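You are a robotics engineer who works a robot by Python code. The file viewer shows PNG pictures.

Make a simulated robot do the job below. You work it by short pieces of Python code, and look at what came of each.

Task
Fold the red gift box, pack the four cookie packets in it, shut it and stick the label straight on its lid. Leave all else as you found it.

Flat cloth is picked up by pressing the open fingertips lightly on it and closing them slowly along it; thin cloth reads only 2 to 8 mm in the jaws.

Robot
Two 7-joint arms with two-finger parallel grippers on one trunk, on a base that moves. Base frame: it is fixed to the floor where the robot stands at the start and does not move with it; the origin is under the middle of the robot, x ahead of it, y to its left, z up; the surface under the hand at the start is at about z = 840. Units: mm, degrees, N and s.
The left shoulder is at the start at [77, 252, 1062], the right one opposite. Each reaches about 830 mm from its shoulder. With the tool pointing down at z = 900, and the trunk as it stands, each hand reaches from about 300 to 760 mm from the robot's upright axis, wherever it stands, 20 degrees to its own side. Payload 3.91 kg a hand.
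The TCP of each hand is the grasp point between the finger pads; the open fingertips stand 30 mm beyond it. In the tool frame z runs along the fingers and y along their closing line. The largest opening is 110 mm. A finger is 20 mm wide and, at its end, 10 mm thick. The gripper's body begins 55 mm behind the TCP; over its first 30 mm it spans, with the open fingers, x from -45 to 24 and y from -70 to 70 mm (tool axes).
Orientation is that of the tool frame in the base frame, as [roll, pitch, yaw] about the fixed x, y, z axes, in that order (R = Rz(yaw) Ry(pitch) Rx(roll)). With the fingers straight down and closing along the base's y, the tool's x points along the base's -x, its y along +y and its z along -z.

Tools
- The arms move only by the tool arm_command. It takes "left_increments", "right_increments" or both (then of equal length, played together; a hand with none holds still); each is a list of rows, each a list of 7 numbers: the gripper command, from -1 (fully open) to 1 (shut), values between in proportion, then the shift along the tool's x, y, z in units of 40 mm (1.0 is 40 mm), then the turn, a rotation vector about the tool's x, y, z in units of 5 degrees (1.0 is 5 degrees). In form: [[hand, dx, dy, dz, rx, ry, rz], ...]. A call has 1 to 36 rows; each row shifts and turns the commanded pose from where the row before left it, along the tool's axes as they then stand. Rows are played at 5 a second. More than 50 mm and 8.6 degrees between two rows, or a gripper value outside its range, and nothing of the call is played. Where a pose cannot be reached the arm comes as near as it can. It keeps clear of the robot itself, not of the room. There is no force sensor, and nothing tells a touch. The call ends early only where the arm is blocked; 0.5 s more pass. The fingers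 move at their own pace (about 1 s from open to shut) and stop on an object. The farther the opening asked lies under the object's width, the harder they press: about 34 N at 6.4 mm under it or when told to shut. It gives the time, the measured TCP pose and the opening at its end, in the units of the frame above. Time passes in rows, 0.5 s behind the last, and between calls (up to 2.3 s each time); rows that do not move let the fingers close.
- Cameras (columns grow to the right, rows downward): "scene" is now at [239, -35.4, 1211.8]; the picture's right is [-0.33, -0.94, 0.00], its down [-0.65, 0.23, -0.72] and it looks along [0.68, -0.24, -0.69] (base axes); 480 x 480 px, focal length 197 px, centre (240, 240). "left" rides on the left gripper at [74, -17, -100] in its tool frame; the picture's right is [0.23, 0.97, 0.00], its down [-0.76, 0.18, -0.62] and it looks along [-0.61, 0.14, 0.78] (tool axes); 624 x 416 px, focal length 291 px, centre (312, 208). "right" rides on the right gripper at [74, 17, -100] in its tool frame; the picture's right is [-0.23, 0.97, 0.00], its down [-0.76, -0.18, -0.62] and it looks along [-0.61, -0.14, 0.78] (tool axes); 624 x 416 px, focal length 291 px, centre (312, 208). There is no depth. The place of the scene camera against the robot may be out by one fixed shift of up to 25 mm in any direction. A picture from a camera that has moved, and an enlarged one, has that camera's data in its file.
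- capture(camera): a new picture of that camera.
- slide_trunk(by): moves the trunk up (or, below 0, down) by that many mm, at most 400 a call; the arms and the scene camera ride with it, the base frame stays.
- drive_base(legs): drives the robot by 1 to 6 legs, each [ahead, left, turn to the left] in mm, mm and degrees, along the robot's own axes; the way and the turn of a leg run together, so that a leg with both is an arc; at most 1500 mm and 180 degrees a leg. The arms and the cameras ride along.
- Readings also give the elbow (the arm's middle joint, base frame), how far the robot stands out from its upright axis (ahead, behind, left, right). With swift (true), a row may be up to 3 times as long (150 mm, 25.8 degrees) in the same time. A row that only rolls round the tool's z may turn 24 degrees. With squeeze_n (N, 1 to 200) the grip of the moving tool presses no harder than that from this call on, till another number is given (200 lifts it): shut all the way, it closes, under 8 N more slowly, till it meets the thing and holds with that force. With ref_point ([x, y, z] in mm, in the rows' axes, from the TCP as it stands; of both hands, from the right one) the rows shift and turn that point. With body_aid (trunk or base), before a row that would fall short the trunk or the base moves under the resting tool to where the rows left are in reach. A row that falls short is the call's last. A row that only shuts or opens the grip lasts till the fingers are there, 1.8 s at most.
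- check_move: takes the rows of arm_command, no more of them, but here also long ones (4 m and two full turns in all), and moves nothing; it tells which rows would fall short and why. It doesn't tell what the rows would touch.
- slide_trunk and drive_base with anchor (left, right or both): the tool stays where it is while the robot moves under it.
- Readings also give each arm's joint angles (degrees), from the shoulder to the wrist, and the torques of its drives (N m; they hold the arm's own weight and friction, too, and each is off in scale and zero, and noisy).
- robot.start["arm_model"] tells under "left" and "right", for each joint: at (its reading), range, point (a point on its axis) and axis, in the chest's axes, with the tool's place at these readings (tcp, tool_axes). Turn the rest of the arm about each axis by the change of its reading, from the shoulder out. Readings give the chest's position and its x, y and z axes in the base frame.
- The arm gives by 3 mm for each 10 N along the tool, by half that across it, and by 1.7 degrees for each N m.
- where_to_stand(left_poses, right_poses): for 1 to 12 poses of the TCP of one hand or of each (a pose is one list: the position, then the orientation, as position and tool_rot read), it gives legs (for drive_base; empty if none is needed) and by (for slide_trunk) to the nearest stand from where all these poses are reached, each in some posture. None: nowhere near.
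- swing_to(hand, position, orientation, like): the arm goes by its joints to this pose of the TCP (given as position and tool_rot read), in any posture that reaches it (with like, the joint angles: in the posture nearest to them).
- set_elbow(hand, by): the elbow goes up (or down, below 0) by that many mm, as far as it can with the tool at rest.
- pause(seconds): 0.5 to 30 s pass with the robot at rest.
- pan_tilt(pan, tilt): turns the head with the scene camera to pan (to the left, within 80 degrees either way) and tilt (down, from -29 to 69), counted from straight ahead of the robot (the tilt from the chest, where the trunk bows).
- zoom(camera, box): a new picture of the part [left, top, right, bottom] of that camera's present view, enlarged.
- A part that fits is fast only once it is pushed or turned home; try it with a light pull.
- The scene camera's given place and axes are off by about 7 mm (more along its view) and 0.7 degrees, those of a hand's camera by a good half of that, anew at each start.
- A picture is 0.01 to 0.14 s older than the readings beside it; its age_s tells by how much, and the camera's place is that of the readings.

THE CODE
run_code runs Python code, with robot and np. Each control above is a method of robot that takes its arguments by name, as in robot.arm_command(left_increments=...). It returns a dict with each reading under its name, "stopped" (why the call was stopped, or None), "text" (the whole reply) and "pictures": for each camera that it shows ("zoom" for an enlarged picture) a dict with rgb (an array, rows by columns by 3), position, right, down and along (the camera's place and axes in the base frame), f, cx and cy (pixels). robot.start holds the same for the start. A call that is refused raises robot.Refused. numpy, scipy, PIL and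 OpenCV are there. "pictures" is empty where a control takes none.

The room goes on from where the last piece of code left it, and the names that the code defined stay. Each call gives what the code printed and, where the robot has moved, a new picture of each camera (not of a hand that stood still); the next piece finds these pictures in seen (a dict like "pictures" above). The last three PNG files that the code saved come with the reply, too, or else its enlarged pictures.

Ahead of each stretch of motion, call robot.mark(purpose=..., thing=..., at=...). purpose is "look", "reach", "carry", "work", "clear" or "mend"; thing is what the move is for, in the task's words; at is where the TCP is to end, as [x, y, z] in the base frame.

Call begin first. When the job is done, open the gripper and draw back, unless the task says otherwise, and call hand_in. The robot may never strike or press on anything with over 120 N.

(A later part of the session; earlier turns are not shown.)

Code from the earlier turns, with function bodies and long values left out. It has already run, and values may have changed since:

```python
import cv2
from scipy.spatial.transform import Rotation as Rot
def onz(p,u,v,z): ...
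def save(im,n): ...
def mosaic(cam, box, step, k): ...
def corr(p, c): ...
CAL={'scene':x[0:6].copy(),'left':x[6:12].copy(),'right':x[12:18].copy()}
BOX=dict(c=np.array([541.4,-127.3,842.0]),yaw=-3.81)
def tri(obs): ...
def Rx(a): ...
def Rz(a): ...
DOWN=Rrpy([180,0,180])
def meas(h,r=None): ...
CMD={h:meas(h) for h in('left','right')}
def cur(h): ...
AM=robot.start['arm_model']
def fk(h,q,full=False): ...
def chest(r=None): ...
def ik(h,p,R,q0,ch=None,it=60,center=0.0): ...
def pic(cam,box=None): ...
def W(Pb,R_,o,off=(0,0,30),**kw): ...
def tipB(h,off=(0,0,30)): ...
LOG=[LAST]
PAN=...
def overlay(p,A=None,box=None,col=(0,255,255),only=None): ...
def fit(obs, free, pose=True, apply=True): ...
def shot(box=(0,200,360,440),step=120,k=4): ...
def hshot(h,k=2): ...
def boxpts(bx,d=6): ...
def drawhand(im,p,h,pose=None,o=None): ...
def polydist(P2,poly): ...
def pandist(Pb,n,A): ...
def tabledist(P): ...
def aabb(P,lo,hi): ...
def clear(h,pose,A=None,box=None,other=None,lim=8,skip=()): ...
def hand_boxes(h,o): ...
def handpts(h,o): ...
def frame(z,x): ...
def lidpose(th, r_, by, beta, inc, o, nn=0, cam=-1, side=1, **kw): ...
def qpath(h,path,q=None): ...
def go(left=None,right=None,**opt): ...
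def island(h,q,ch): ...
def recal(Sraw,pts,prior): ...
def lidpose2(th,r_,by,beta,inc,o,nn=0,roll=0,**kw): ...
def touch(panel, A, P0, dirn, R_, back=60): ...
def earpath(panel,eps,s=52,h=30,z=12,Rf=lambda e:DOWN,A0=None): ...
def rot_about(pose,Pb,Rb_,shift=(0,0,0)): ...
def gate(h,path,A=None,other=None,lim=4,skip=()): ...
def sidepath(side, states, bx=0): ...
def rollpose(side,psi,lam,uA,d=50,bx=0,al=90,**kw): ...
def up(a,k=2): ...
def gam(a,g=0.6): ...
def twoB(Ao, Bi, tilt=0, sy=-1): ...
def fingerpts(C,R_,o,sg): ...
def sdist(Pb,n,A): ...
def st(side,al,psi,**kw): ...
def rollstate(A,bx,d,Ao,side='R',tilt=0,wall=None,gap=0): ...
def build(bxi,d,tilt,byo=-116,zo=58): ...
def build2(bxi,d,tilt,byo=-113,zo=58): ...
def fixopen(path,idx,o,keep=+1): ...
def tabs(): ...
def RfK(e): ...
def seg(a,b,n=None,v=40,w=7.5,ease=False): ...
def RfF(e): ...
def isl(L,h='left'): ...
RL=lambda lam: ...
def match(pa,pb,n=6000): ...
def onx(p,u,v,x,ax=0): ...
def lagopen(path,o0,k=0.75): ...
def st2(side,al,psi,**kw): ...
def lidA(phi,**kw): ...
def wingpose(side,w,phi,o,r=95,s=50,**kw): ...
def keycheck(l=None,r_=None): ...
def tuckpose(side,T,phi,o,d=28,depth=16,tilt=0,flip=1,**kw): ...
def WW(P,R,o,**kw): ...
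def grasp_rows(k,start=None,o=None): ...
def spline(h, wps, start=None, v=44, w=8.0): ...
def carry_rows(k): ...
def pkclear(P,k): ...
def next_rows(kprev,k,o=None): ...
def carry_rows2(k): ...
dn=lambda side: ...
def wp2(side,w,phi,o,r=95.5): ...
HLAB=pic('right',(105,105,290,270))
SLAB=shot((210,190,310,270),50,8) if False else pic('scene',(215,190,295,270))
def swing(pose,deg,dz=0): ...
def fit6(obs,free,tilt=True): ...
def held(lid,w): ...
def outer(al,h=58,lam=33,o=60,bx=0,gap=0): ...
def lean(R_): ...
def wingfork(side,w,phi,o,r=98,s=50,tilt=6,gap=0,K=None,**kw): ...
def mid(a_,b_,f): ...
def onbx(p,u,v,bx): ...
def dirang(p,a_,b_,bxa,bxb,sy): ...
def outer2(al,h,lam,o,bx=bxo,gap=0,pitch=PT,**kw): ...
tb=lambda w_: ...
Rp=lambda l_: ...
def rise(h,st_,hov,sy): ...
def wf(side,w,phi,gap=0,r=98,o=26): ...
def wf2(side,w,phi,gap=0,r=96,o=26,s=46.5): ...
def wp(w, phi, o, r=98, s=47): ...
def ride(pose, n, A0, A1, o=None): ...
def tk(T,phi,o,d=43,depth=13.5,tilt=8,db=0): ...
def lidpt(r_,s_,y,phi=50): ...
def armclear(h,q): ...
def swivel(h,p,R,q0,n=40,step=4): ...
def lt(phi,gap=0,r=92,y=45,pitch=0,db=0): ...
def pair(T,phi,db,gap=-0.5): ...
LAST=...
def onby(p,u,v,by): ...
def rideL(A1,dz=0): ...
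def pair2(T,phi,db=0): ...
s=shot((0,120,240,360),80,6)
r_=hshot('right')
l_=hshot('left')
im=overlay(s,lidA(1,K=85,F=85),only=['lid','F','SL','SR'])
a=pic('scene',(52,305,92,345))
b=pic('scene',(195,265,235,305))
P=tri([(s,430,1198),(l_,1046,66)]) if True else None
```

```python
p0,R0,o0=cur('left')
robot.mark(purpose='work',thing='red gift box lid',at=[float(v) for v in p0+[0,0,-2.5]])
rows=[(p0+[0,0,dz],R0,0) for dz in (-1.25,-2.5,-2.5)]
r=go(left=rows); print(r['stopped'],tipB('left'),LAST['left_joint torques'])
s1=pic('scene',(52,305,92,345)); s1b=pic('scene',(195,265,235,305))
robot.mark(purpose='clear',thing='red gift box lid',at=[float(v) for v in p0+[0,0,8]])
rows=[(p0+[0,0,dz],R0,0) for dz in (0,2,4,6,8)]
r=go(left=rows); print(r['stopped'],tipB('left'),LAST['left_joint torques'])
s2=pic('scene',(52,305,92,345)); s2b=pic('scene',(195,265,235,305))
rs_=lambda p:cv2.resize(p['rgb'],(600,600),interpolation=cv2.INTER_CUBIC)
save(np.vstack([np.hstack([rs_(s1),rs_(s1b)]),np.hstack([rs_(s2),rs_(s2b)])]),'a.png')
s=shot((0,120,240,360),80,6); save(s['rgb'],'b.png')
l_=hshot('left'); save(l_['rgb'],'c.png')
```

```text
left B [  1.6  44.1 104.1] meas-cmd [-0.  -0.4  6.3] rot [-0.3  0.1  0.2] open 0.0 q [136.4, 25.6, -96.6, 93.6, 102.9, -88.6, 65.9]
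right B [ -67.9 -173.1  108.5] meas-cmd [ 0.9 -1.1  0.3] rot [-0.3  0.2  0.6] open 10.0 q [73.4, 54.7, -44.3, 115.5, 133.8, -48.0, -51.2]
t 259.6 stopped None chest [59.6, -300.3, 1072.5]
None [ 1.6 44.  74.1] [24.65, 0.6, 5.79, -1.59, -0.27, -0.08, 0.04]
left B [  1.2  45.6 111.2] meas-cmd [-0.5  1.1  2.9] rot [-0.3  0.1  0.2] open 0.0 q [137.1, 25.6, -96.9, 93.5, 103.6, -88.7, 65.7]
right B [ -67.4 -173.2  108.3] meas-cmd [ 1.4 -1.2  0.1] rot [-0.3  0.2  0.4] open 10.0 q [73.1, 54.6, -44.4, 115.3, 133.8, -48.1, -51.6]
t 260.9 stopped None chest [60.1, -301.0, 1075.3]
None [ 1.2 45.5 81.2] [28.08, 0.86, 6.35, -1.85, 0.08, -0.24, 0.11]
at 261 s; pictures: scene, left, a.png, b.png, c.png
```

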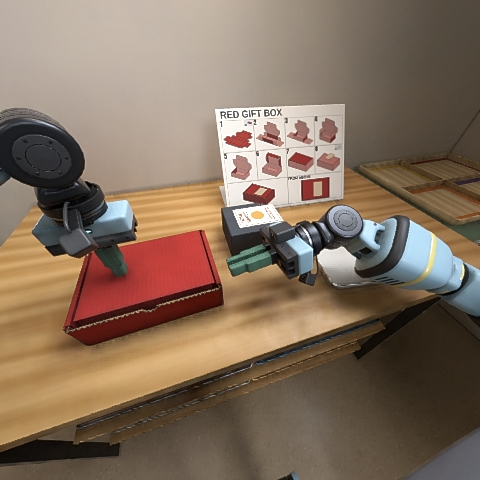

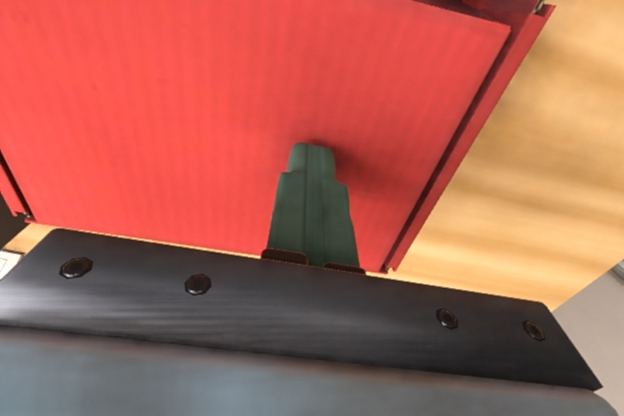

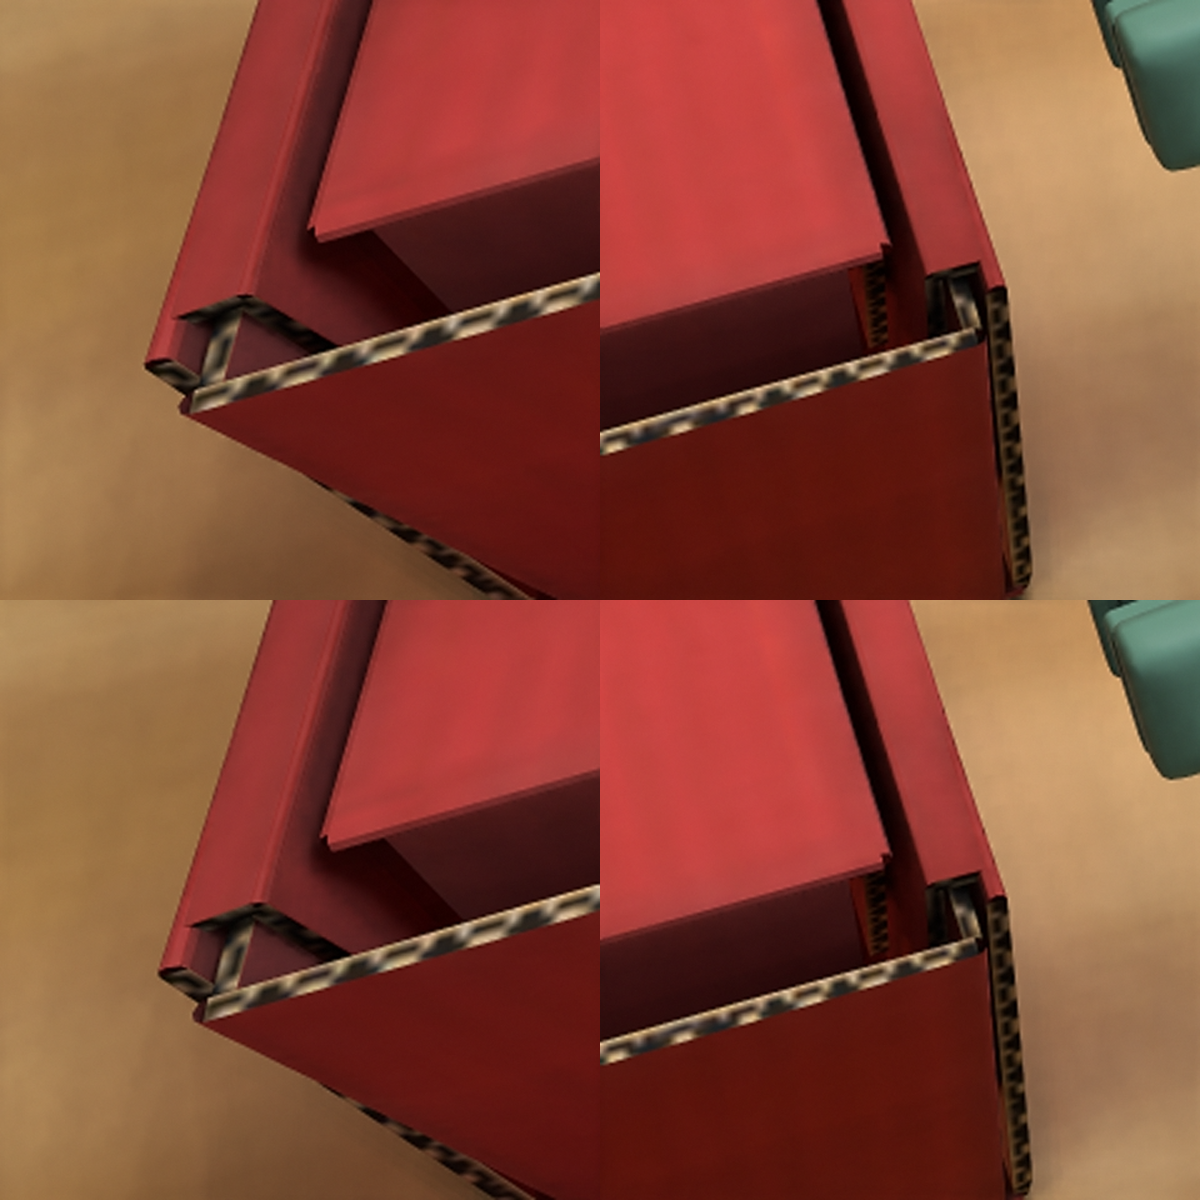

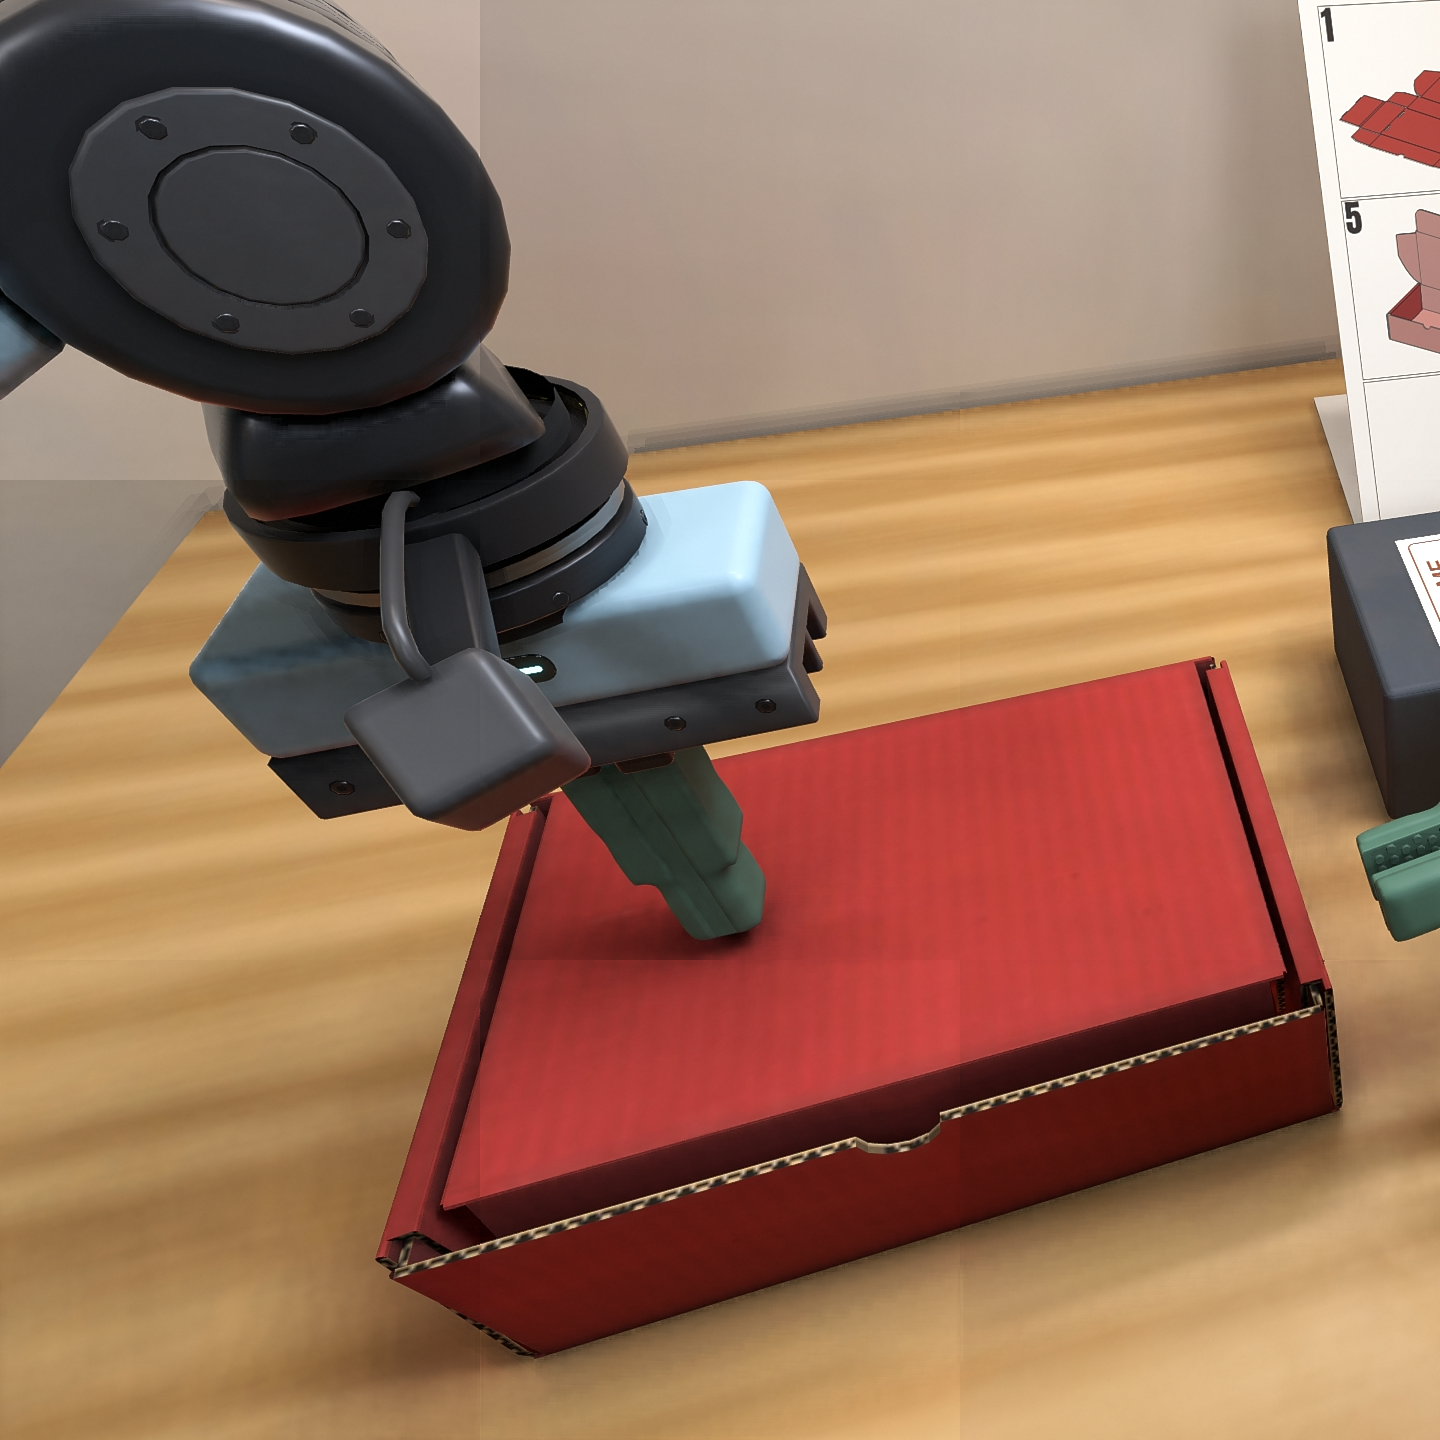

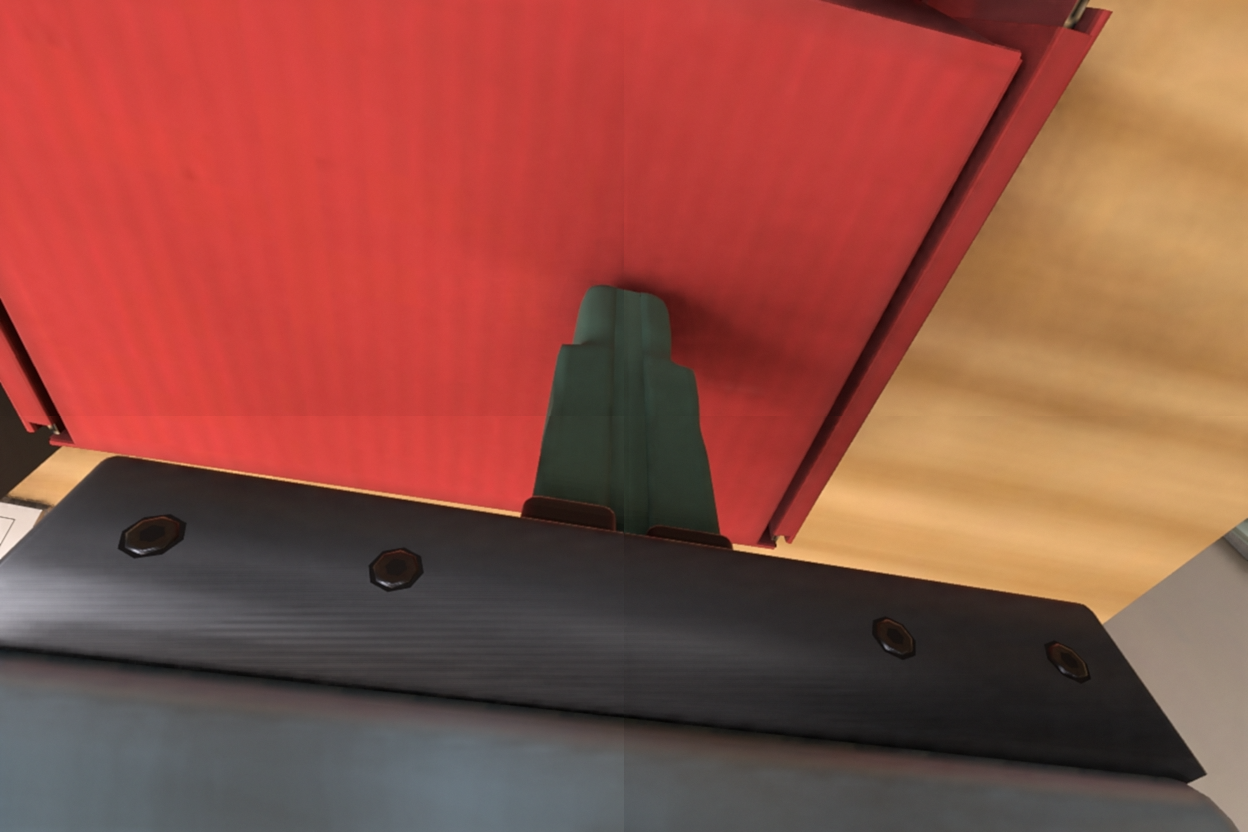

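```python
c_=shot((210,96,354,240),48,10) if False else corr(mosaic('scene',(212,96,356,240),48,6),CAL['scene'])
save(cv2.resize(c_['rgb'],None,fx=1.6,fy=1.6,interpolation=cv2.INTER_CUBIC),'a.png')
SL2=corr(mosaic('scene',(216,190,296,270),80,6),CAL['scene'])
print(SL2['rgb'].shape)
save(cv2.resize(SL2['rgb'],None,fx=2,fy=2,interpolation=cv2.INTER_CUBIC),'b.png')
save(HLAB['rgb'],'c.png'); print(HLAB['position'],SLAB['position'],SL2['position'],HLAB['rgb'].shape,SLAB['rgb'].shape)
```

```text
(480, 480, 3)
[ 493.91 -334.36 1138.33] [ 242.49 -338.06 1221.36] [ 242.59 -338.26 1220.66] (416, 624, 3) (480, 480, 3)
at 261 s; pictures: a.png, b.png, c.png
```

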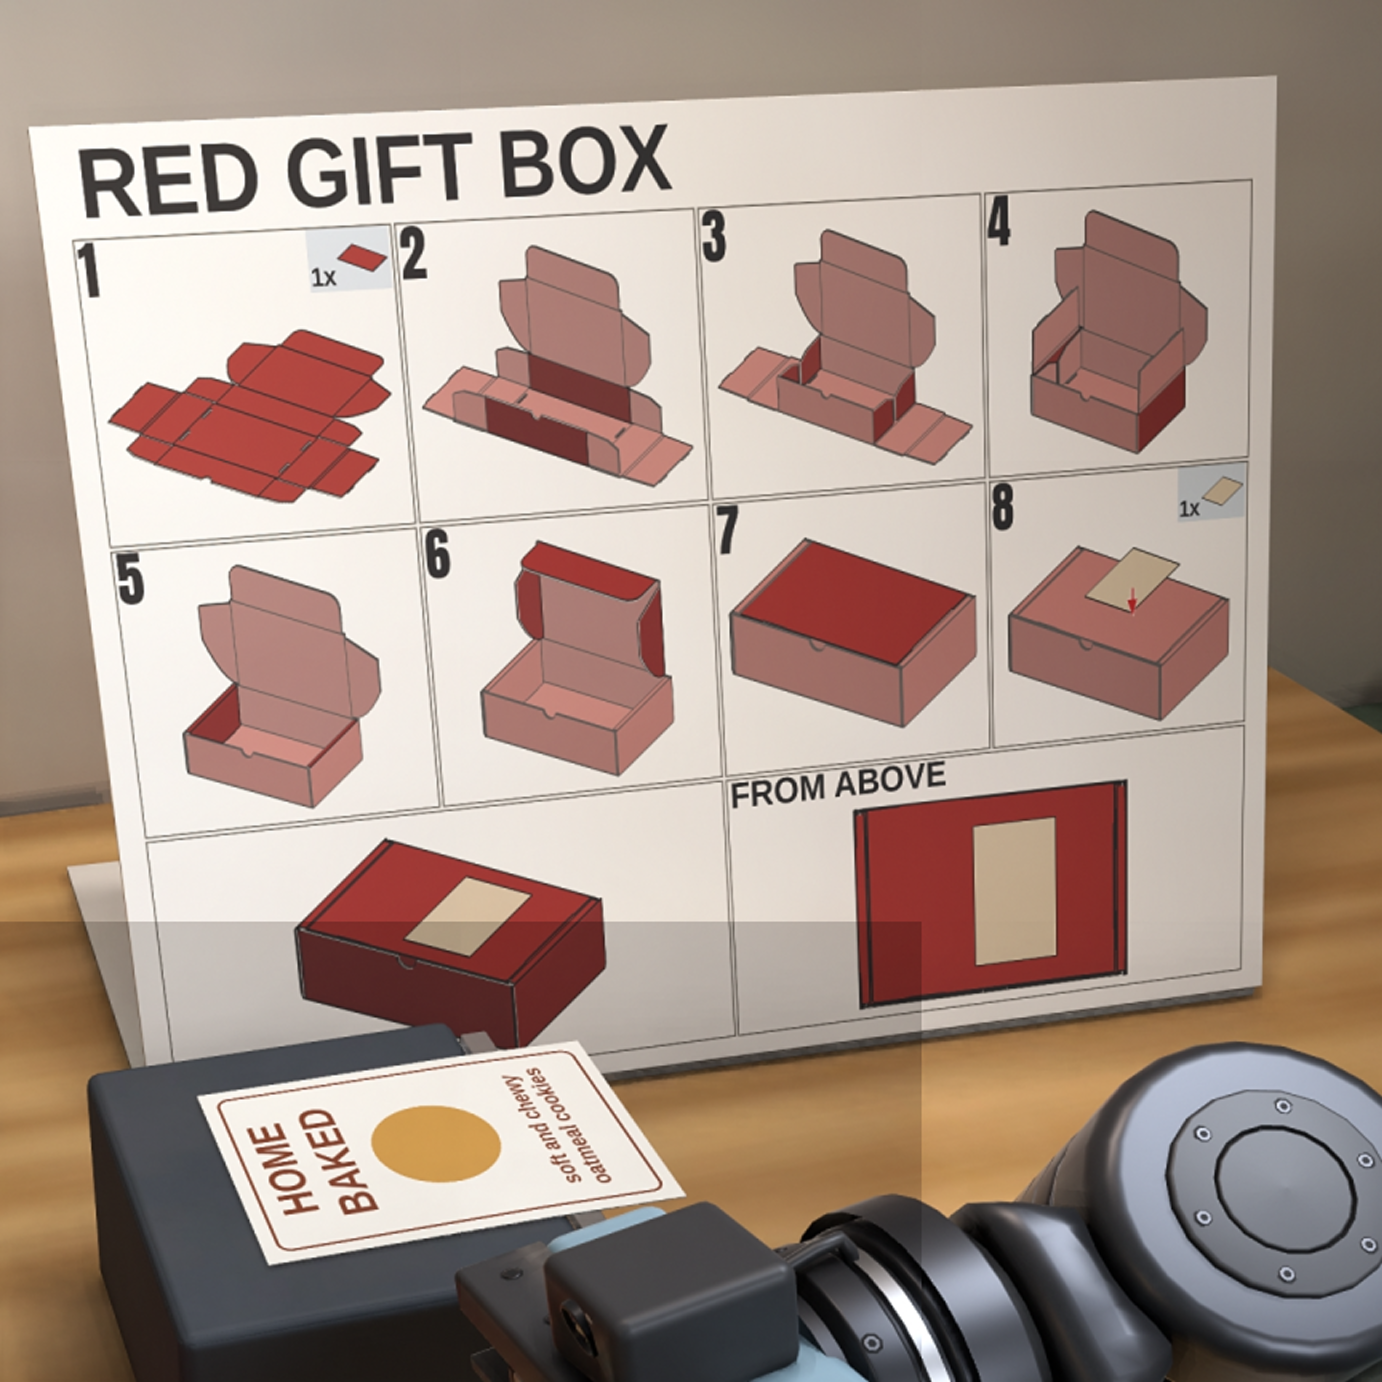

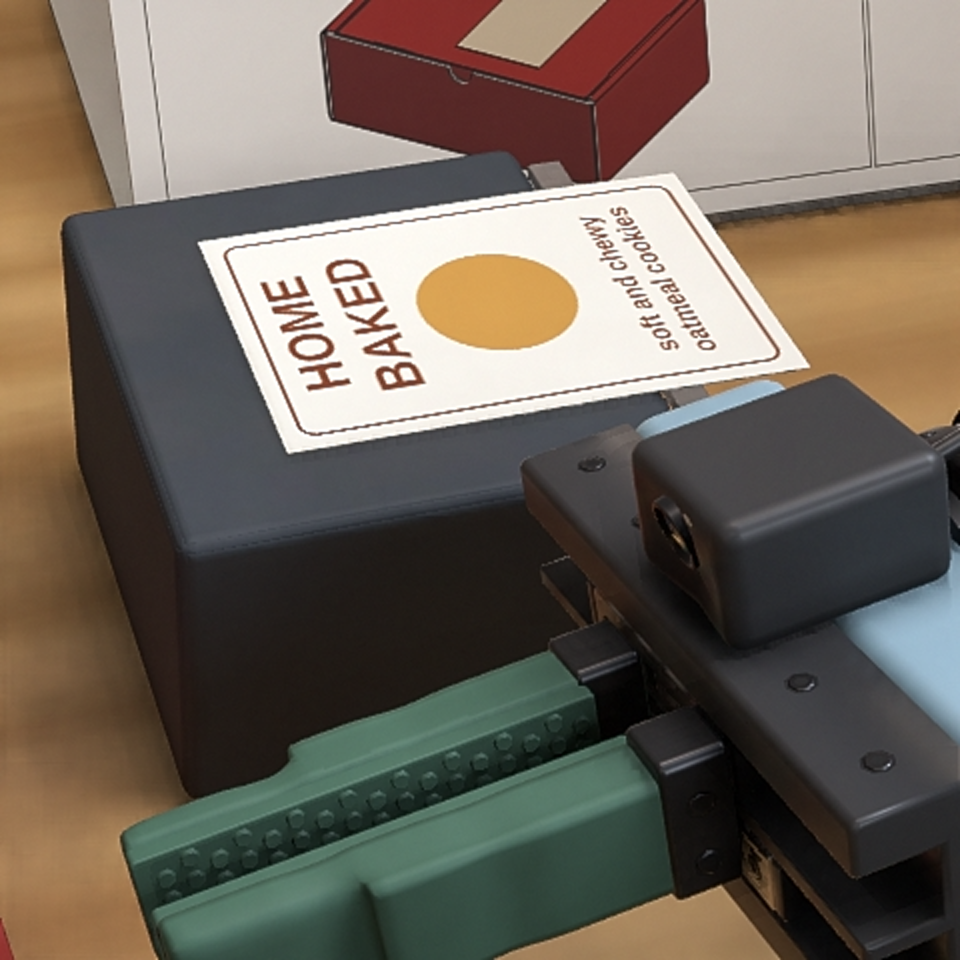

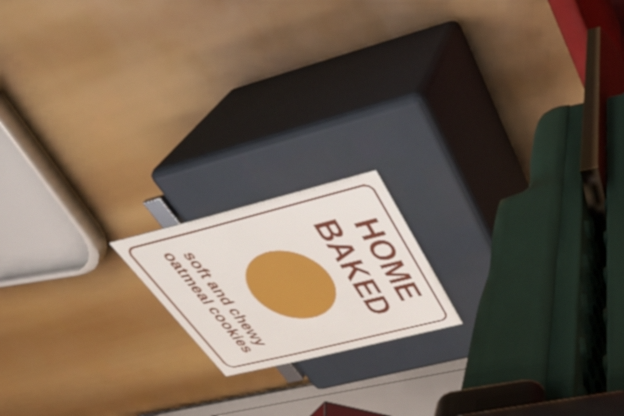

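```python
cz=pic('scene',(297,174,333,210)); print(cz['rgb'].shape)
save(cv2.resize(cz['rgb'],(1200,1200),interpolation=cv2.INTER_CUBIC),'a.png')
H=cv2.getPerspectiveTransform(np.float32([(854,811),(1127,780),(1127,974),(860,1009)]),np.float32([(80.5,125.7),(80.5,-125.7),(-80.5,-125.7),(-80.5,125.7)]))
print(cv2.perspectiveTransform(np.float32([[(973,826),(1055,817),(1056,955),(976,966)]]),H).round(1))
LC=[]
for (u,v),(u2,v2) in zip([(198,242),(289,453),(809,368),(674,172)],[(462,323),(377,170),(110,242),(226,376)]):
    X,res=tri([(SL2,u/2,v/2),(HLAB,u2,v2)]); LC.append(X); print(X.round(1),res)
LC=np.array(LC); print([np.linalg.norm(LC[i]-LC[(i+1)%4]).round(1) for i in range(4)])
for nm,(u,v),(u2,v2) in [('block near +y',(183,552),(418,97)),('tab near',(662,392),(145,203))]:
    print(nm,tri([(SL2,u/2,v/2),(HLAB,u2,v2)]))
```

```text
(480, 480, 3)
[[[ 57.6  18.1]
  [ 57.2 -58. ]
  [-56.7 -57.9]
  [-57.3  17.5]]]
[ 664.3 -463.8  912.6] [array([-1. ,  1.1]), array([-1. ,  1.1])]
[ 588.8 -459.1  911.9] [array([-1.7,  1.6]), array([-1.9,  1.6])]
[ 580.9 -573.4  911. ] [array([-1.1,  1.7]), array([-1.5,  1.6])]
[ 657.8 -579.   910.9] [array([-0.9,  1.6]), array([-1.1,  1.6])]
[np.float64(75.6), np.float64(114.5), np.float64(77.1), np.float64(115.4)]
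block near +y (array([ 569.5 , -431.29,  910.37]), [array([-0.2,  0.2]), array([-0.2,  0.1])])
tab near (array([ 564.65, -529.61,  929.08]), [array([ 0.3, -0.5]), array([ 0.6, -0.7])])
at 261 s; pictures: a.png
```

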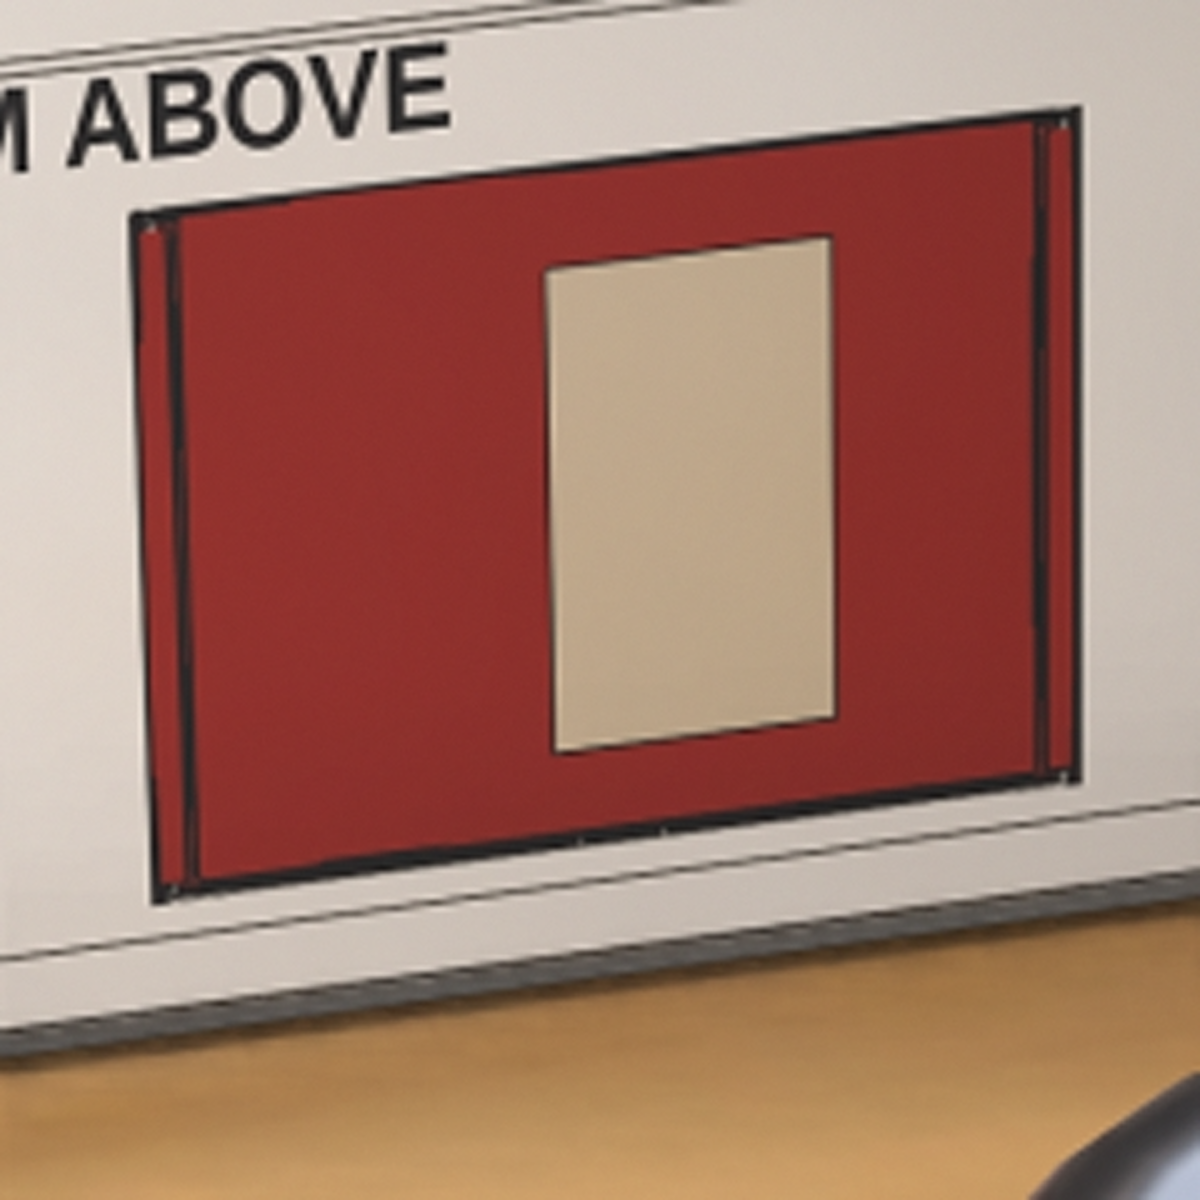

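```python
print(sorted(set(tuple(np.round(np.array(l['robot x, y, heading'])/10)*10) for l in LOG if 'robot x, y, heading' in l)))
print(LAST['stands out'], LAST['chest axes'])
print(np.array(AM['right']['range']))
qR=np.array(LAST['right_joint angles']); qL=np.array(LAST['left_joint angles'])
_,_,pts,_=fk('right',qR,True); c,C=chest(); print(np.array([c+C@p for p in pts]).round(), meas('right')[0])
lab_az=86.4
labB=(LC[2]+LC[3])/2; labT=(LC[0]+LC[1])/2; print(labB,labT)
def Rside(az,tilt=0): return Rz(az-90)@Rx(90-tilt)@DOWN
print(Rside(86.4).round(2), Rside(0,8).round(2))
def rpy(R): return [float(v) for v in Rot.from_matrix(R).as_euler('xyz',degrees=True)]
for psi in (70,86.4,100,115):
    pk=WW(labB+[1,16,0],Rside(psi),0); pl=W((-35,-20,90),Rside(psi-87.5,8),0)
    t=robot.where_to_stand(right_poses=[[float(v) for v in pk[0]]+rpy(pk[1]),[float(v) for v in pl[0]]+rpy(pl[1])])['text']
    print(psi,t[:300])
```

```text
[(np.float64(-0.0), np.float64(-300.0), np.float64(-0.0)), (np.float64(-0.0), np.float64(-260.0), np.float64(-0.0)), (np.float64(0.0), np.float64(-150.0), np.float64(-0.0))]
[575.0, 311.0, 436.0, 591.0] [[0.847, -0.0013, -0.5316], [0.0016, 1.0, 0.0], [0.5316, -0.0009, 0.847]]
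[[ -66.  170.]
 [ -23.  147.]
 [-147.  147.]
 [   2.  144.]
 [-164.  164.]
 [-115.  115.]
 [-172.  172.]]
[[  77. -483. 1065.]
 [  77. -553. 1065.]
 [ 114. -634. 1021.]
 [ 230. -812.  920.]
 [ 317. -759.  931.]
 [ 456. -610.  977.]
 [ 456. -556.  969.]] [ 454.  -422.   950.6]
[ 619.33 -576.19  910.93] [ 626.54 -461.47  912.27]
[[-1.    0.    0.06]
 [ 0.06  0.    1.  ]
 [ 0.    1.   -0.  ]] [[-0.    0.14  0.99]
 [ 1.   -0.    0.  ]
 [ 0.    0.99 -0.14]]
70 legs: [[0.0, 0.0, 15.0]]
by: 0.0
86.4 legs: [[75.0, -75.0, 0.0]]
by: 0.0
100 legs: [[75.0, -75.0, 0.0], [0.0, 0.0, 15.0]]
by: 0.0
115 legs: [[75.0, -150.0, 0.0], [0.0, 0.0, 15.0]]
by: 0.0
at 261 s; pictures: scene
```

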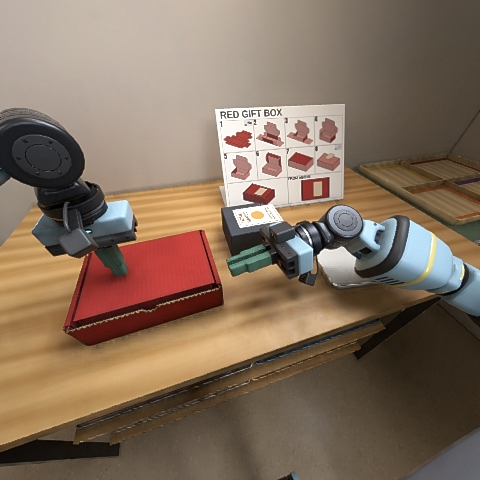

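```python
sc=pic('scene')
for z in (850,858,866):
    print(z,[onz(HLAB,u,v,z).round() for u,v in [(0,92),(60,175),(103,245),(85,275),(0,288)]])
for nm,(u,v) in dict(cardBL=(212+148/9.6,96+1075/9.6),cardBR=(212+1262/9.6,96+990/9.6)).items(): print(nm,onz(sc,u,v,840).round())
print('block', [onz(SL2,u/2,v/2,910).round() for u,v in [(183,552),(65,218),(512,153),(662,392),(530,165),(560,162),(705,385)]])
z2=corr(mosaic('scene',(300,200,460,360),80,6),CAL['scene']); save(z2['rgb'],'a.png')
```

```text
850 [array([ 525., -622.,  850.]), array([ 566., -630.,  850.]), array([ 604., -641.,  850.]), array([ 616., -663.,  850.]), array([ 607., -711.,  850.])]
858 [array([ 524., -614.,  858.]), array([ 564., -622.,  858.]), array([ 601., -632.,  858.]), array([ 612., -654.,  858.]), array([ 604., -701.,  858.])]
866 [array([ 523., -606.,  866.]), array([ 562., -613.,  866.]), array([ 598., -624.,  866.]), array([ 609., -645.,  866.]), array([ 601., -690.,  866.])]
cardBL [ 782. -482.  840.]
cardBR [ 703. -895.  840.]
block [array([ 570., -431.,  910.]), array([ 687., -439.,  910.]), array([ 680., -547.,  910.]), array([ 585., -542.,  910.]), array([ 674., -550.,  910.]), array([ 672., -557.,  910.]), array([ 585., -551.,  910.])]
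at 261 s; pictures: a.png
```

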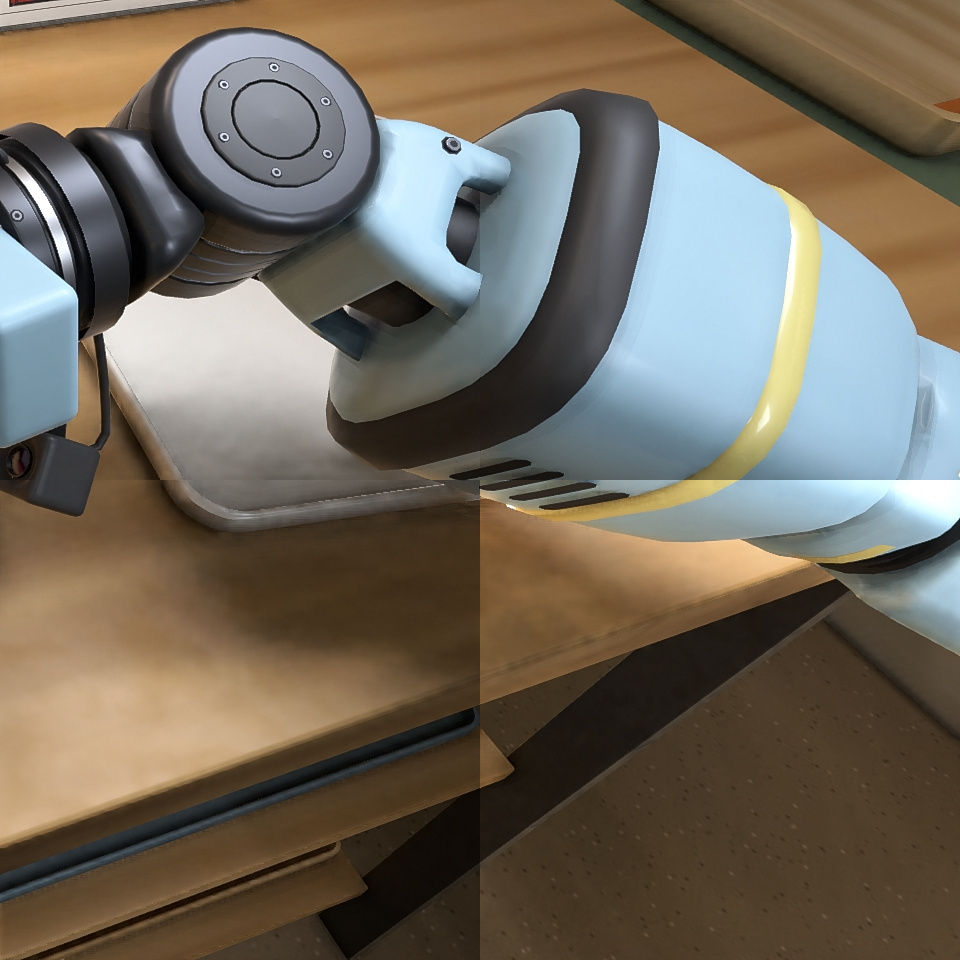

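```python
def sim(h,rows,q0,center=2,every=3,ch=None):
    q=np.array(q0,float); out=[]
    for i,w_ in enumerate(rows):
        q,e,m=ik(h,w_[0],w_[1],q,it=20,center=center,ch=ch)
        a=armclear(h,q); out.append((q.copy(),e,m,a))
        if i%every==0 or i==len(rows)-1: print(i,np.round(w_[0]+w_[1]@[0,0,30]),q.round(),'e%.1f m%.0f'%(e,m),'tab %.0f tray %.0f'%a[:2],a[2],a[3])
    return out
u_=np.array([np.cos(np.radians(86.4)),np.sin(np.radians(86.4)),0])
Rpk=Rside(86.4,12)
G=labB+u_*14; G[2]=911.3
pre=WW(G-Rpk[:,2]*45+[0,0,3],Rpk,24); pk=WW(G,Rpk,24)
rowsA=spline('right',[WW((520,-500,965),mid(CMD['right'][1],Rpk,.5),16),WW((605,-590,940),mid(CMD['right'][1],Rpk,.95),22),pre,pk])
print(len(rowsA)); o=sim('right',rowsA,qR,every=1)
for a,q in swivel('right',pk[0],pk[1],o[-1][0])[::4]: print(np.round(a[:2]),a[2],q)
keycheck(None,rowsA)
```

```text
11
0 [ 464. -414.  954.] [ 73.  56. -42. 113. 136. -50. -45.] e0.0 m28 tab 113 tray 103 [ 224. -819.  926.] [ 462. -632.  984.]
1 [ 477. -436.  959.] [ 73.  57. -40. 110. 138. -54. -39.] e0.0 m26 tab 118 tray 108 [ 221. -823.  931.] [ 473. -654.  990.]
2 [ 491. -459.  963.] [ 73.  58. -38. 106. 140. -58. -32.] e0.0 m24 tab 121 tray 110 [ 221. -825.  935.] [ 485. -676.  995.]
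3 [ 506. -480.  965.] [ 74.  58. -37. 102. 140. -62. -25.] e0.0 m24 tab 122 tray 111 [ 223. -825.  937.] [ 498. -698.  998.]
4 [ 521. -502.  965.] [ 75.  57. -36.  97. 140. -66. -18.] e0.0 m24 tab 121 tray 111 [ 228. -823.  938.] [ 512. -719. 1000.]
5 [ 539. -522.  963.] [ 77.  56. -35.  91. 140. -70. -11.] e0.0 m24 tab 120 tray 109 [ 236. -818.  938.] [ 528. -738. 1001.]
6 [ 558. -541.  959.] [ 79.  54. -35.  84. 139. -75.  -5.] e0.0 m25 tab 117 tray 105 [ 247. -811.  939.] [ 545. -757.  999.]
7 [ 578. -560.  953.] [ 82.  51. -36.  76. 137. -80.   1.] e0.0 m27 tab 114 tray 102 [ 262. -802.  940.] [ 565. -776.  994.]
8 [ 598. -582.  944.] [ 86.  48. -36.  66. 136. -85.   6.] e0.0 m28 tab 113 tray 100 [ 279. -790.  944.] [ 584. -797.  988.]
9 [ 618. -606.  923.] [ 89.  45. -38.  53. 133. -92.   6.] e0.0 m23 tab 113 tray 97 [ 300. -774.  950.] [ 604. -821.  969.]
10 [ 620. -562.  911.] [ 86.  42. -37.  60. 131. -86.   9.] e0.0 m29 tab 97 tray 81 [ 299. -765.  933.] [ 607. -777.  957.]
[100.  85.] [ 299. -768.  937.] [ 87.  43. -40.  60. 133. -85.   8.]
[116.  98.] [ 298. -779.  956.] [ 92.  46. -51.  60. 142. -82.   4.]
[117.  99.] [ 299. -786.  975.] [ 97.  49. -63.  60. 150. -79.   1.]
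[117.  99.] [ 300. -791.  994.] [103.  50. -74.  60. 158. -77.  -3.]
[85. 71.] [ 301. -753.  919.] [ 84.  39. -28.  60. 125. -89.  11.]
[70. 58.] [ 305. -735.  903.] [ 81.  35. -18.  60. 116. -94.  14.]
[58. 47.] [ 312. -714.  890.] [ 80.  30.  -7.  60. 106. -99.  16.]
[47. 39.] [ 320. -691.  882.] [  80.   24.    3.   60.   97. -105.   17.]
[42. 33.] [ 330. -666.  878.] [  80.   19.   13.   60.   87. -111.   18.]
    every row is in reach
at 261 s; pictures: scene
```

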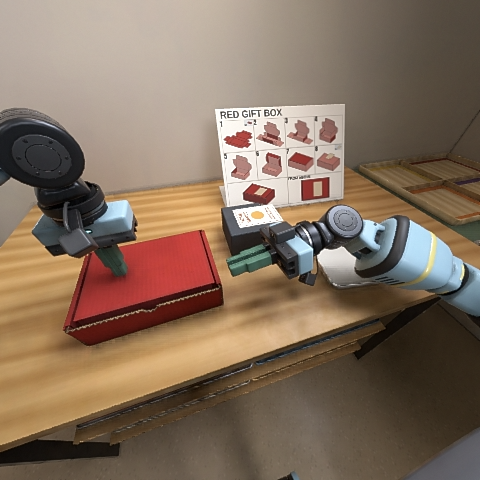

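```python
qpk=o[-1][0]
Rpl=Rside(BOX['yaw'],9)
pl=W((-35,-20,90),Rpl,0)
up=WW(G+[0,-4,48],Rside(86.4,8),0)
rowsC=spline('right',[up,WW((570,-440,975),Rside(55,9),0),WW((505,-310,965),Rside(12,9),0),W((-35,-20,110),Rpl,0),pl],start=(pk[0],pk[1],0))
print(len(rowsC)); o2=sim('right',rowsC,qpk,every=1)
keycheck(None,rowsA+rowsC)
back=W((-85,-20,92),Rpl,12)
keycheck(None,rowsA+rowsC+[back])
```

```text
13
0 [ 620. -566.  958.] [ 88.  43. -33.  61. 133. -87.  13.] e0.0 m28 tab 107 tray 94 [ 302. -766.  941.] [ 606. -783.  990.]
1 [ 618. -554.  966.] [ 82.  46. -30.  73. 131. -75.  20.] e0.0 m33 tab 101 tray 91 [ 277. -783.  927.] [ 577. -768.  998.]
2 [ 605. -521.  971.] [ 75.  50. -28.  90. 127. -59.  29.] e0.0 m37 tab 102 tray 94 [ 248. -798.  916.] [ 536. -728. 1004.]
3 [ 587. -480.  974.] [ 71.  54. -31. 105. 116. -41.  43.] e0.0 m39 tab 112 tray 106 [ 229. -812.  918.] [ 492. -675. 1007.]
4 [ 572. -444.  975.] [ 76.  58. -43. 117.  93. -25.  70.] e0.0 m27 tab 132 tray 124 [ 226. -825.  941.] [ 450. -624. 1009.]
5 [ 560. -417.  975.] [ 73.  54. -42. 126.  53. -29. 107.] e0.0 m18 tab 122 tray 120 [ 231. -811.  919.] [ 415. -580. 1009.]
6 [ 547. -393.  974.] [ 66.  43. -37. 133.  31. -45. 120.] e0.0 m11 tab 97 tray 106 [ 239. -769.  868.] [ 382. -534. 1008.]
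7 [ 535. -370.  972.] [ 63.  32. -38. 137.  14. -59. 125.] e0.0 m7 tab 81 tray 99 [ 247. -717.  828.] [ 352. -488. 1006.]
8 [ 523. -347.  970.] [ 61.  22. -42. 139.  -2. -71. 126.] e0.0 m5 tab 77 tray 110 [ 251. -658.  799.] [ 326. -440. 1004.]
9 [ 512. -325.  967.] [ 60.  12. -48. 138. -18. -80. 126.] e0.0 m6 tab 83 tray 133 [ 248. -599.  781.] [ 305. -390. 1002.]
10 [ 502. -302.  964.] [ 58.   2. -54. 134. -33. -86. 126.] e0.0 m10 tab 92 tray 160 [ 239. -543.  773.] [ 288. -338.  998.]
11 [ 492. -274.  958.] [ 57.  -6. -60. 126. -47. -90. 129.] e0.0 m17 tab 104 tray 200 [ 226. -492.  772.] [ 274. -281.  993.]
12 [ 489. -269.  932.] [ 53.  -7. -61. 122. -54. -89. 133.] e0.0 m16 tab 111 tray 219 [ 208. -485.  765.] [ 272. -261.  967.]
    every row is in reach
    every row is in reach
at 261 s; pictures: scene
```

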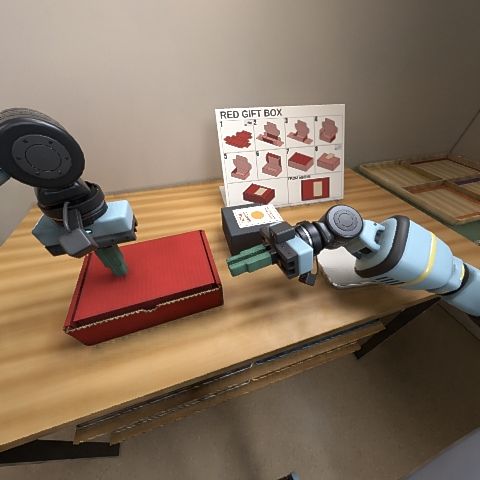

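```python
def wristpose(Wr,az,tilt=9,o=0):
    R=Rside(az,tilt); return (np.array(Wr,float)+R[:,2]*190,R,o)
for nm,wps in dict(
  late=[up,wristpose((520,-620,1015),78),wristpose((440,-470,1015),55),wristpose((345,-345,1005),25),W((-35,-20,110),Rpl,0),pl],
  early=[up,wristpose((520,-660,1040),62),wristpose((430,-480,1040),40),wristpose((345,-345,1020),18),W((-35,-20,110),Rpl,0),pl],
  ).items():
    rows=spline('right',wps,start=(pk[0],pk[1],0)); print(nm,len(rows))
    for cen in (2,0):
        oo=sim('right',rows,qpk,center=cen,every=2)
for a,q in swivel('right',pl[0],pl[1],oo[-1][0],n=60)[::5]: print(np.round(a[:2]),a[2],q)
```

```text
late 18
0 [ 620. -566.  955.] [ 88.  43. -33.  61. 133. -87.  13.] e0.0 m28 tab 106 tray 94 [ 302. -766.  941.] [ 606. -783.  988.]
2 [ 604. -527.  973.] [ 82.  44. -29.  77. 130. -76.  22.] e0.0 m34 tab 98 tray 89 [ 282. -775.  923.] [ 578. -743. 1005.]
4 [ 572. -438.  980.] [ 76.  44. -31.  97. 121. -59.  35.] e0.0 m43 tab 88 tray 84 [ 270. -772.  903.] [ 532. -652. 1014.]
6 [ 565. -360.  981.] [ 79.  42. -42. 110.  99. -38.  59.] e0.0 m34 tab 88 tray 87 [ 281. -763.  904.] [ 489. -563. 1015.]
8 [ 565. -294.  981.] [ 79.  33. -47. 119.  48. -38. 104.] e0.0 m25 tab 60 tray 69 [ 304. -715.  881.] [ 443. -474. 1015.]
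10 [ 558. -266.  978.] [ 72.  19. -45. 124.  18. -56. 118.] e0.0 m20 tab 39 tray 68 [ 299. -640.  831.] [ 397. -411. 1012.]
12 [ 546. -253.  972.] [ 66.   7. -48. 126.  -7. -70. 123.] e0.0 m18 tab 51 tray 113 [ 278. -571.  799.] [ 355. -356. 1007.]
14 [ 520. -259.  967.] [ 60.  -1. -53. 127. -29. -81. 125.] e0.0 m17 tab 79 tray 164 [ 249. -521.  780.] [ 310. -314. 1001.]
16 [ 491. -268.  957.] [ 55.  -8. -59. 125. -49. -89. 128.] e0.0 m15 tab 109 tray 214 [ 218. -480.  771.] [ 274. -271.  991.]
17 [ 489. -269.  932.] [ 52.  -8. -61. 122. -55. -88. 132.] e0.0 m15 tab 113 tray 226 [ 201. -482.  763.] [ 272. -261.  967.]
0 [ 620. -566.  955.] [ 88.  43. -35.  61. 134. -87.  12.] e0.0 m28 tab 109 tray 96 [ 301. -768.  943.] [ 606. -783.  988.]
2 [ 604. -527.  973.] [ 83.  46. -34.  77. 134. -74.  20.] e0.0 m30 tab 106 tray 96 [ 280. -783.  933.] [ 578. -743. 1005.]
4 [ 572. -438.  980.] [ 80.  47. -38.  97. 126. -55.  32.] e0.0 m38 tab 103 tray 97 [ 269. -786.  922.] [ 532. -652. 1014.]
6 [ 565. -360.  981.] [ 85.  47. -51. 110. 104. -32.  57.] e0.0 m34 tab 110 tray 105 [ 284. -779.  932.] [ 489. -563. 1015.]
8 [ 565. -294.  981.] [ 85.  37. -55. 119.  45. -34. 112.] e0.2 m25 tab 78 tray 83 [ 312. -732.  909.] [ 443. -474. 1015.]
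10 [ 558. -266.  978.] [ 77.  23. -51. 124.  16. -54. 126.] e0.1 m20 tab 39 tray 58 [ 312. -662.  854.] [ 397. -411. 1012.]
12 [ 546. -253.  972.] [ 72.  12. -54. 126.  -6. -71. 132.] e0.0 m18 tab 39 tray 80 [ 303. -599.  823.] [ 355. -356. 1007.]
14 [ 520. -259.  967.] [ 69.   4. -59. 127. -25. -86. 135.] e0.0 m17 tab 56 tray 115 [ 288. -552.  805.] [ 310. -314. 1001.]
16 [ 491. -268.  957.] [ 66.  -3. -66. 125. -43. -99. 137.] e0.0 m16 tab 76 tray 154 [ 272. -511.  797.] [ 274. -271.  991.]
17 [ 489. -269.  932.] [ 64.  -2. -68. 122. -47. -99. 141.] e0.0 m16 tab 84 tray 160 [ 261. -513.  789.] [ 272. -261.  967.]
early 13
0 [ 620. -566.  958.] [ 88.  42. -33.  61. 133. -87.  13.] e0.0 m28 tab 107 tray 94 [ 302. -766.  941.] [ 606. -784.  989.]
2 [ 623. -513.  998.] [ 81.  48. -30.  87. 124. -59.  33.] e0.0 m40 tab 110 tray 104 [ 269. -790.  929.] [ 552. -719. 1031.]
4 [ 618. -432. 1006.] [ 85.  51. -45. 108.  93. -30.  70.] e0.0 m36 tab 128 tray 123 [ 269. -799.  946.] [ 496. -612. 1040.]
6 [ 599. -349. 1006.] [ 81.  36. -45. 121.  34. -46. 120.] e0.0 m23 tab 71 tray 82 [ 303. -731.  895.] [ 438. -494. 1040.]
8 [ 571. -293.  996.] [ 75.  16. -48. 126.   0. -71. 130.] e0.0 m18 tab 34 tray 66 [ 312. -622.  837.] [ 376. -389. 1030.]
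10 [ 523. -271.  976.] [ 67.   1. -57. 127. -29. -89. 132.] e0.0 m17 tab 60 tray 129 [ 282. -535.  802.] [ 310. -310. 1011.]
12 [ 489. -269.  932.] [ 58.  -5. -64. 122. -51. -93. 136.] e0.0 m18 tab 100 tray 192 [ 231. -498.  774.] [ 272. -261.  967.]
0 [ 620. -566.  958.] [ 88.  43. -35.  61. 134. -87.  13.] e0.0 m28 tab 109 tray 96 [ 302. -768.  943.] [ 606. -784.  989.]
2 [ 623. -513.  998.] [ 83.  50. -35.  87. 128. -57.  31.] e0.0 m36 tab 119 tray 112 [ 268. -797.  940.] [ 552. -719. 1031.]
4 [ 618. -432. 1006.] [ 90.  54. -53. 108.  97. -26.  69.] e0.0 m36 tab 144 tray 137 [ 269. -808.  966.] [ 496. -612. 1040.]
6 [ 599. -349. 1006.] [ 85.  39. -50. 121.  32. -43. 126.] e0.0 m23 tab 85 tray 92 [ 307. -744.  915.] [ 438. -494. 1040.]
8 [ 571. -293.  996.] [ 80.  20. -54. 126.   1. -71. 138.] e0.2 m18 tab 31 tray 52 [ 327. -643.  862.] [ 376. -389. 1030.]
10 [ 523. -271.  976.] [ 76.   6. -64. 127. -25. -94. 142.] e0.1 m17 tab 29 tray 84 [ 319. -563.  834.] [ 310. -310. 1011.]
12 [ 489. -269.  932.] [  72.    1.  -73.  122.  -42. -105.  147.] e0.0 m10 tab 53 tray 125 [ 295. -528.  813.] [ 272. -261.  967.]
[ 44. 117.] [ 304. -531.  821.] [  74.    1.  -75.  122.  -40. -106.  149.]
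[ 62. 134.] [ 286. -524.  806.] [  70.   -0.  -72.  122.  -43. -103.  146.]
[ 98. 188.] [ 235. -500.  775.] [ 59.  -4. -65. 122. -51. -94. 137.]
[121. 251.] [ 180. -469.  758.] [ 48. -10. -58. 122. -57. -84. 129.]
[135. 310.] [ 123. -431.  757.] [ 37. -17. -53. 122. -62. -72. 122.]
at 261 s; pictures: none, as the robot has not moved
```

```python
seen_=set()
for l in LOG:
    if 'chest position' not in l: continue
    c_=np.array(l['chest position']); b_=l['robot x, y, heading']; A_=np.array(l['chest axes'])
    key=round(c_[2]/10)
    if key in seen_: continue
    seen_.add(key); print((c_-[b_[0],b_[1],0]).round(),'bow',np.degrees(np.arctan2(A_[2][0],A_[2][2])).round(1),l['trunk travel left (down, up)'])
print(robot.start['text'][:1500] if 'text' in robot.start else '')
```

```text
[  56.   -1. 1074.] bow 32.1 [-326.0, 189.0]
[  54.    0. 1076.] bow 32.0 [-326.0, 189.0]
clock: 0.0
left_position: [486.7, 108.1, 999.4]
left_tool_rot: [180.0, 0.0, -179.9]
left_opening: 109.9
left_joint angles: [121.5, 26.3, -67.0, 101.2, 94.0, -112.4, 75.7]
left_joint torques: [26.3, 0.81, 6.54, -0.3, 0.05, -0.1, 0.02]
left_elbow: [388.5, 373.4, 1072.1]
right_position: [480.2, -344.8, 1010.9]
right_tool_rot: [-180.0, 0.1, -180.0]
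right_opening: 110.2
right_joint angles: [1.6, 129.8, 34.7, 105.6, 121.9, -79.1, 34.7]
right_joint torques: [12.76, 8.24, 7.11, -4.88, -0.02, -0.19, 0.05]
right_elbow: [214.8, -496.1, 1244.6]
trunk travel left (down, up): [-325.0, 189.0]
robot x, y, heading: [0.4, -0.8, -0.0]
stands out: [532.0, 311.0, 447.0, 578.0]
chest position: [60.2, -0.7, 1072.0]
chest axes: [[0.8457, 0.0, -0.5337], [0.0, 1.0, 0.0], [0.5337, 0.0, 0.8457]]
head pan, tilt: [-19.4, 43.7]
at 261 s; pictures: none, as the robot has not moved
```

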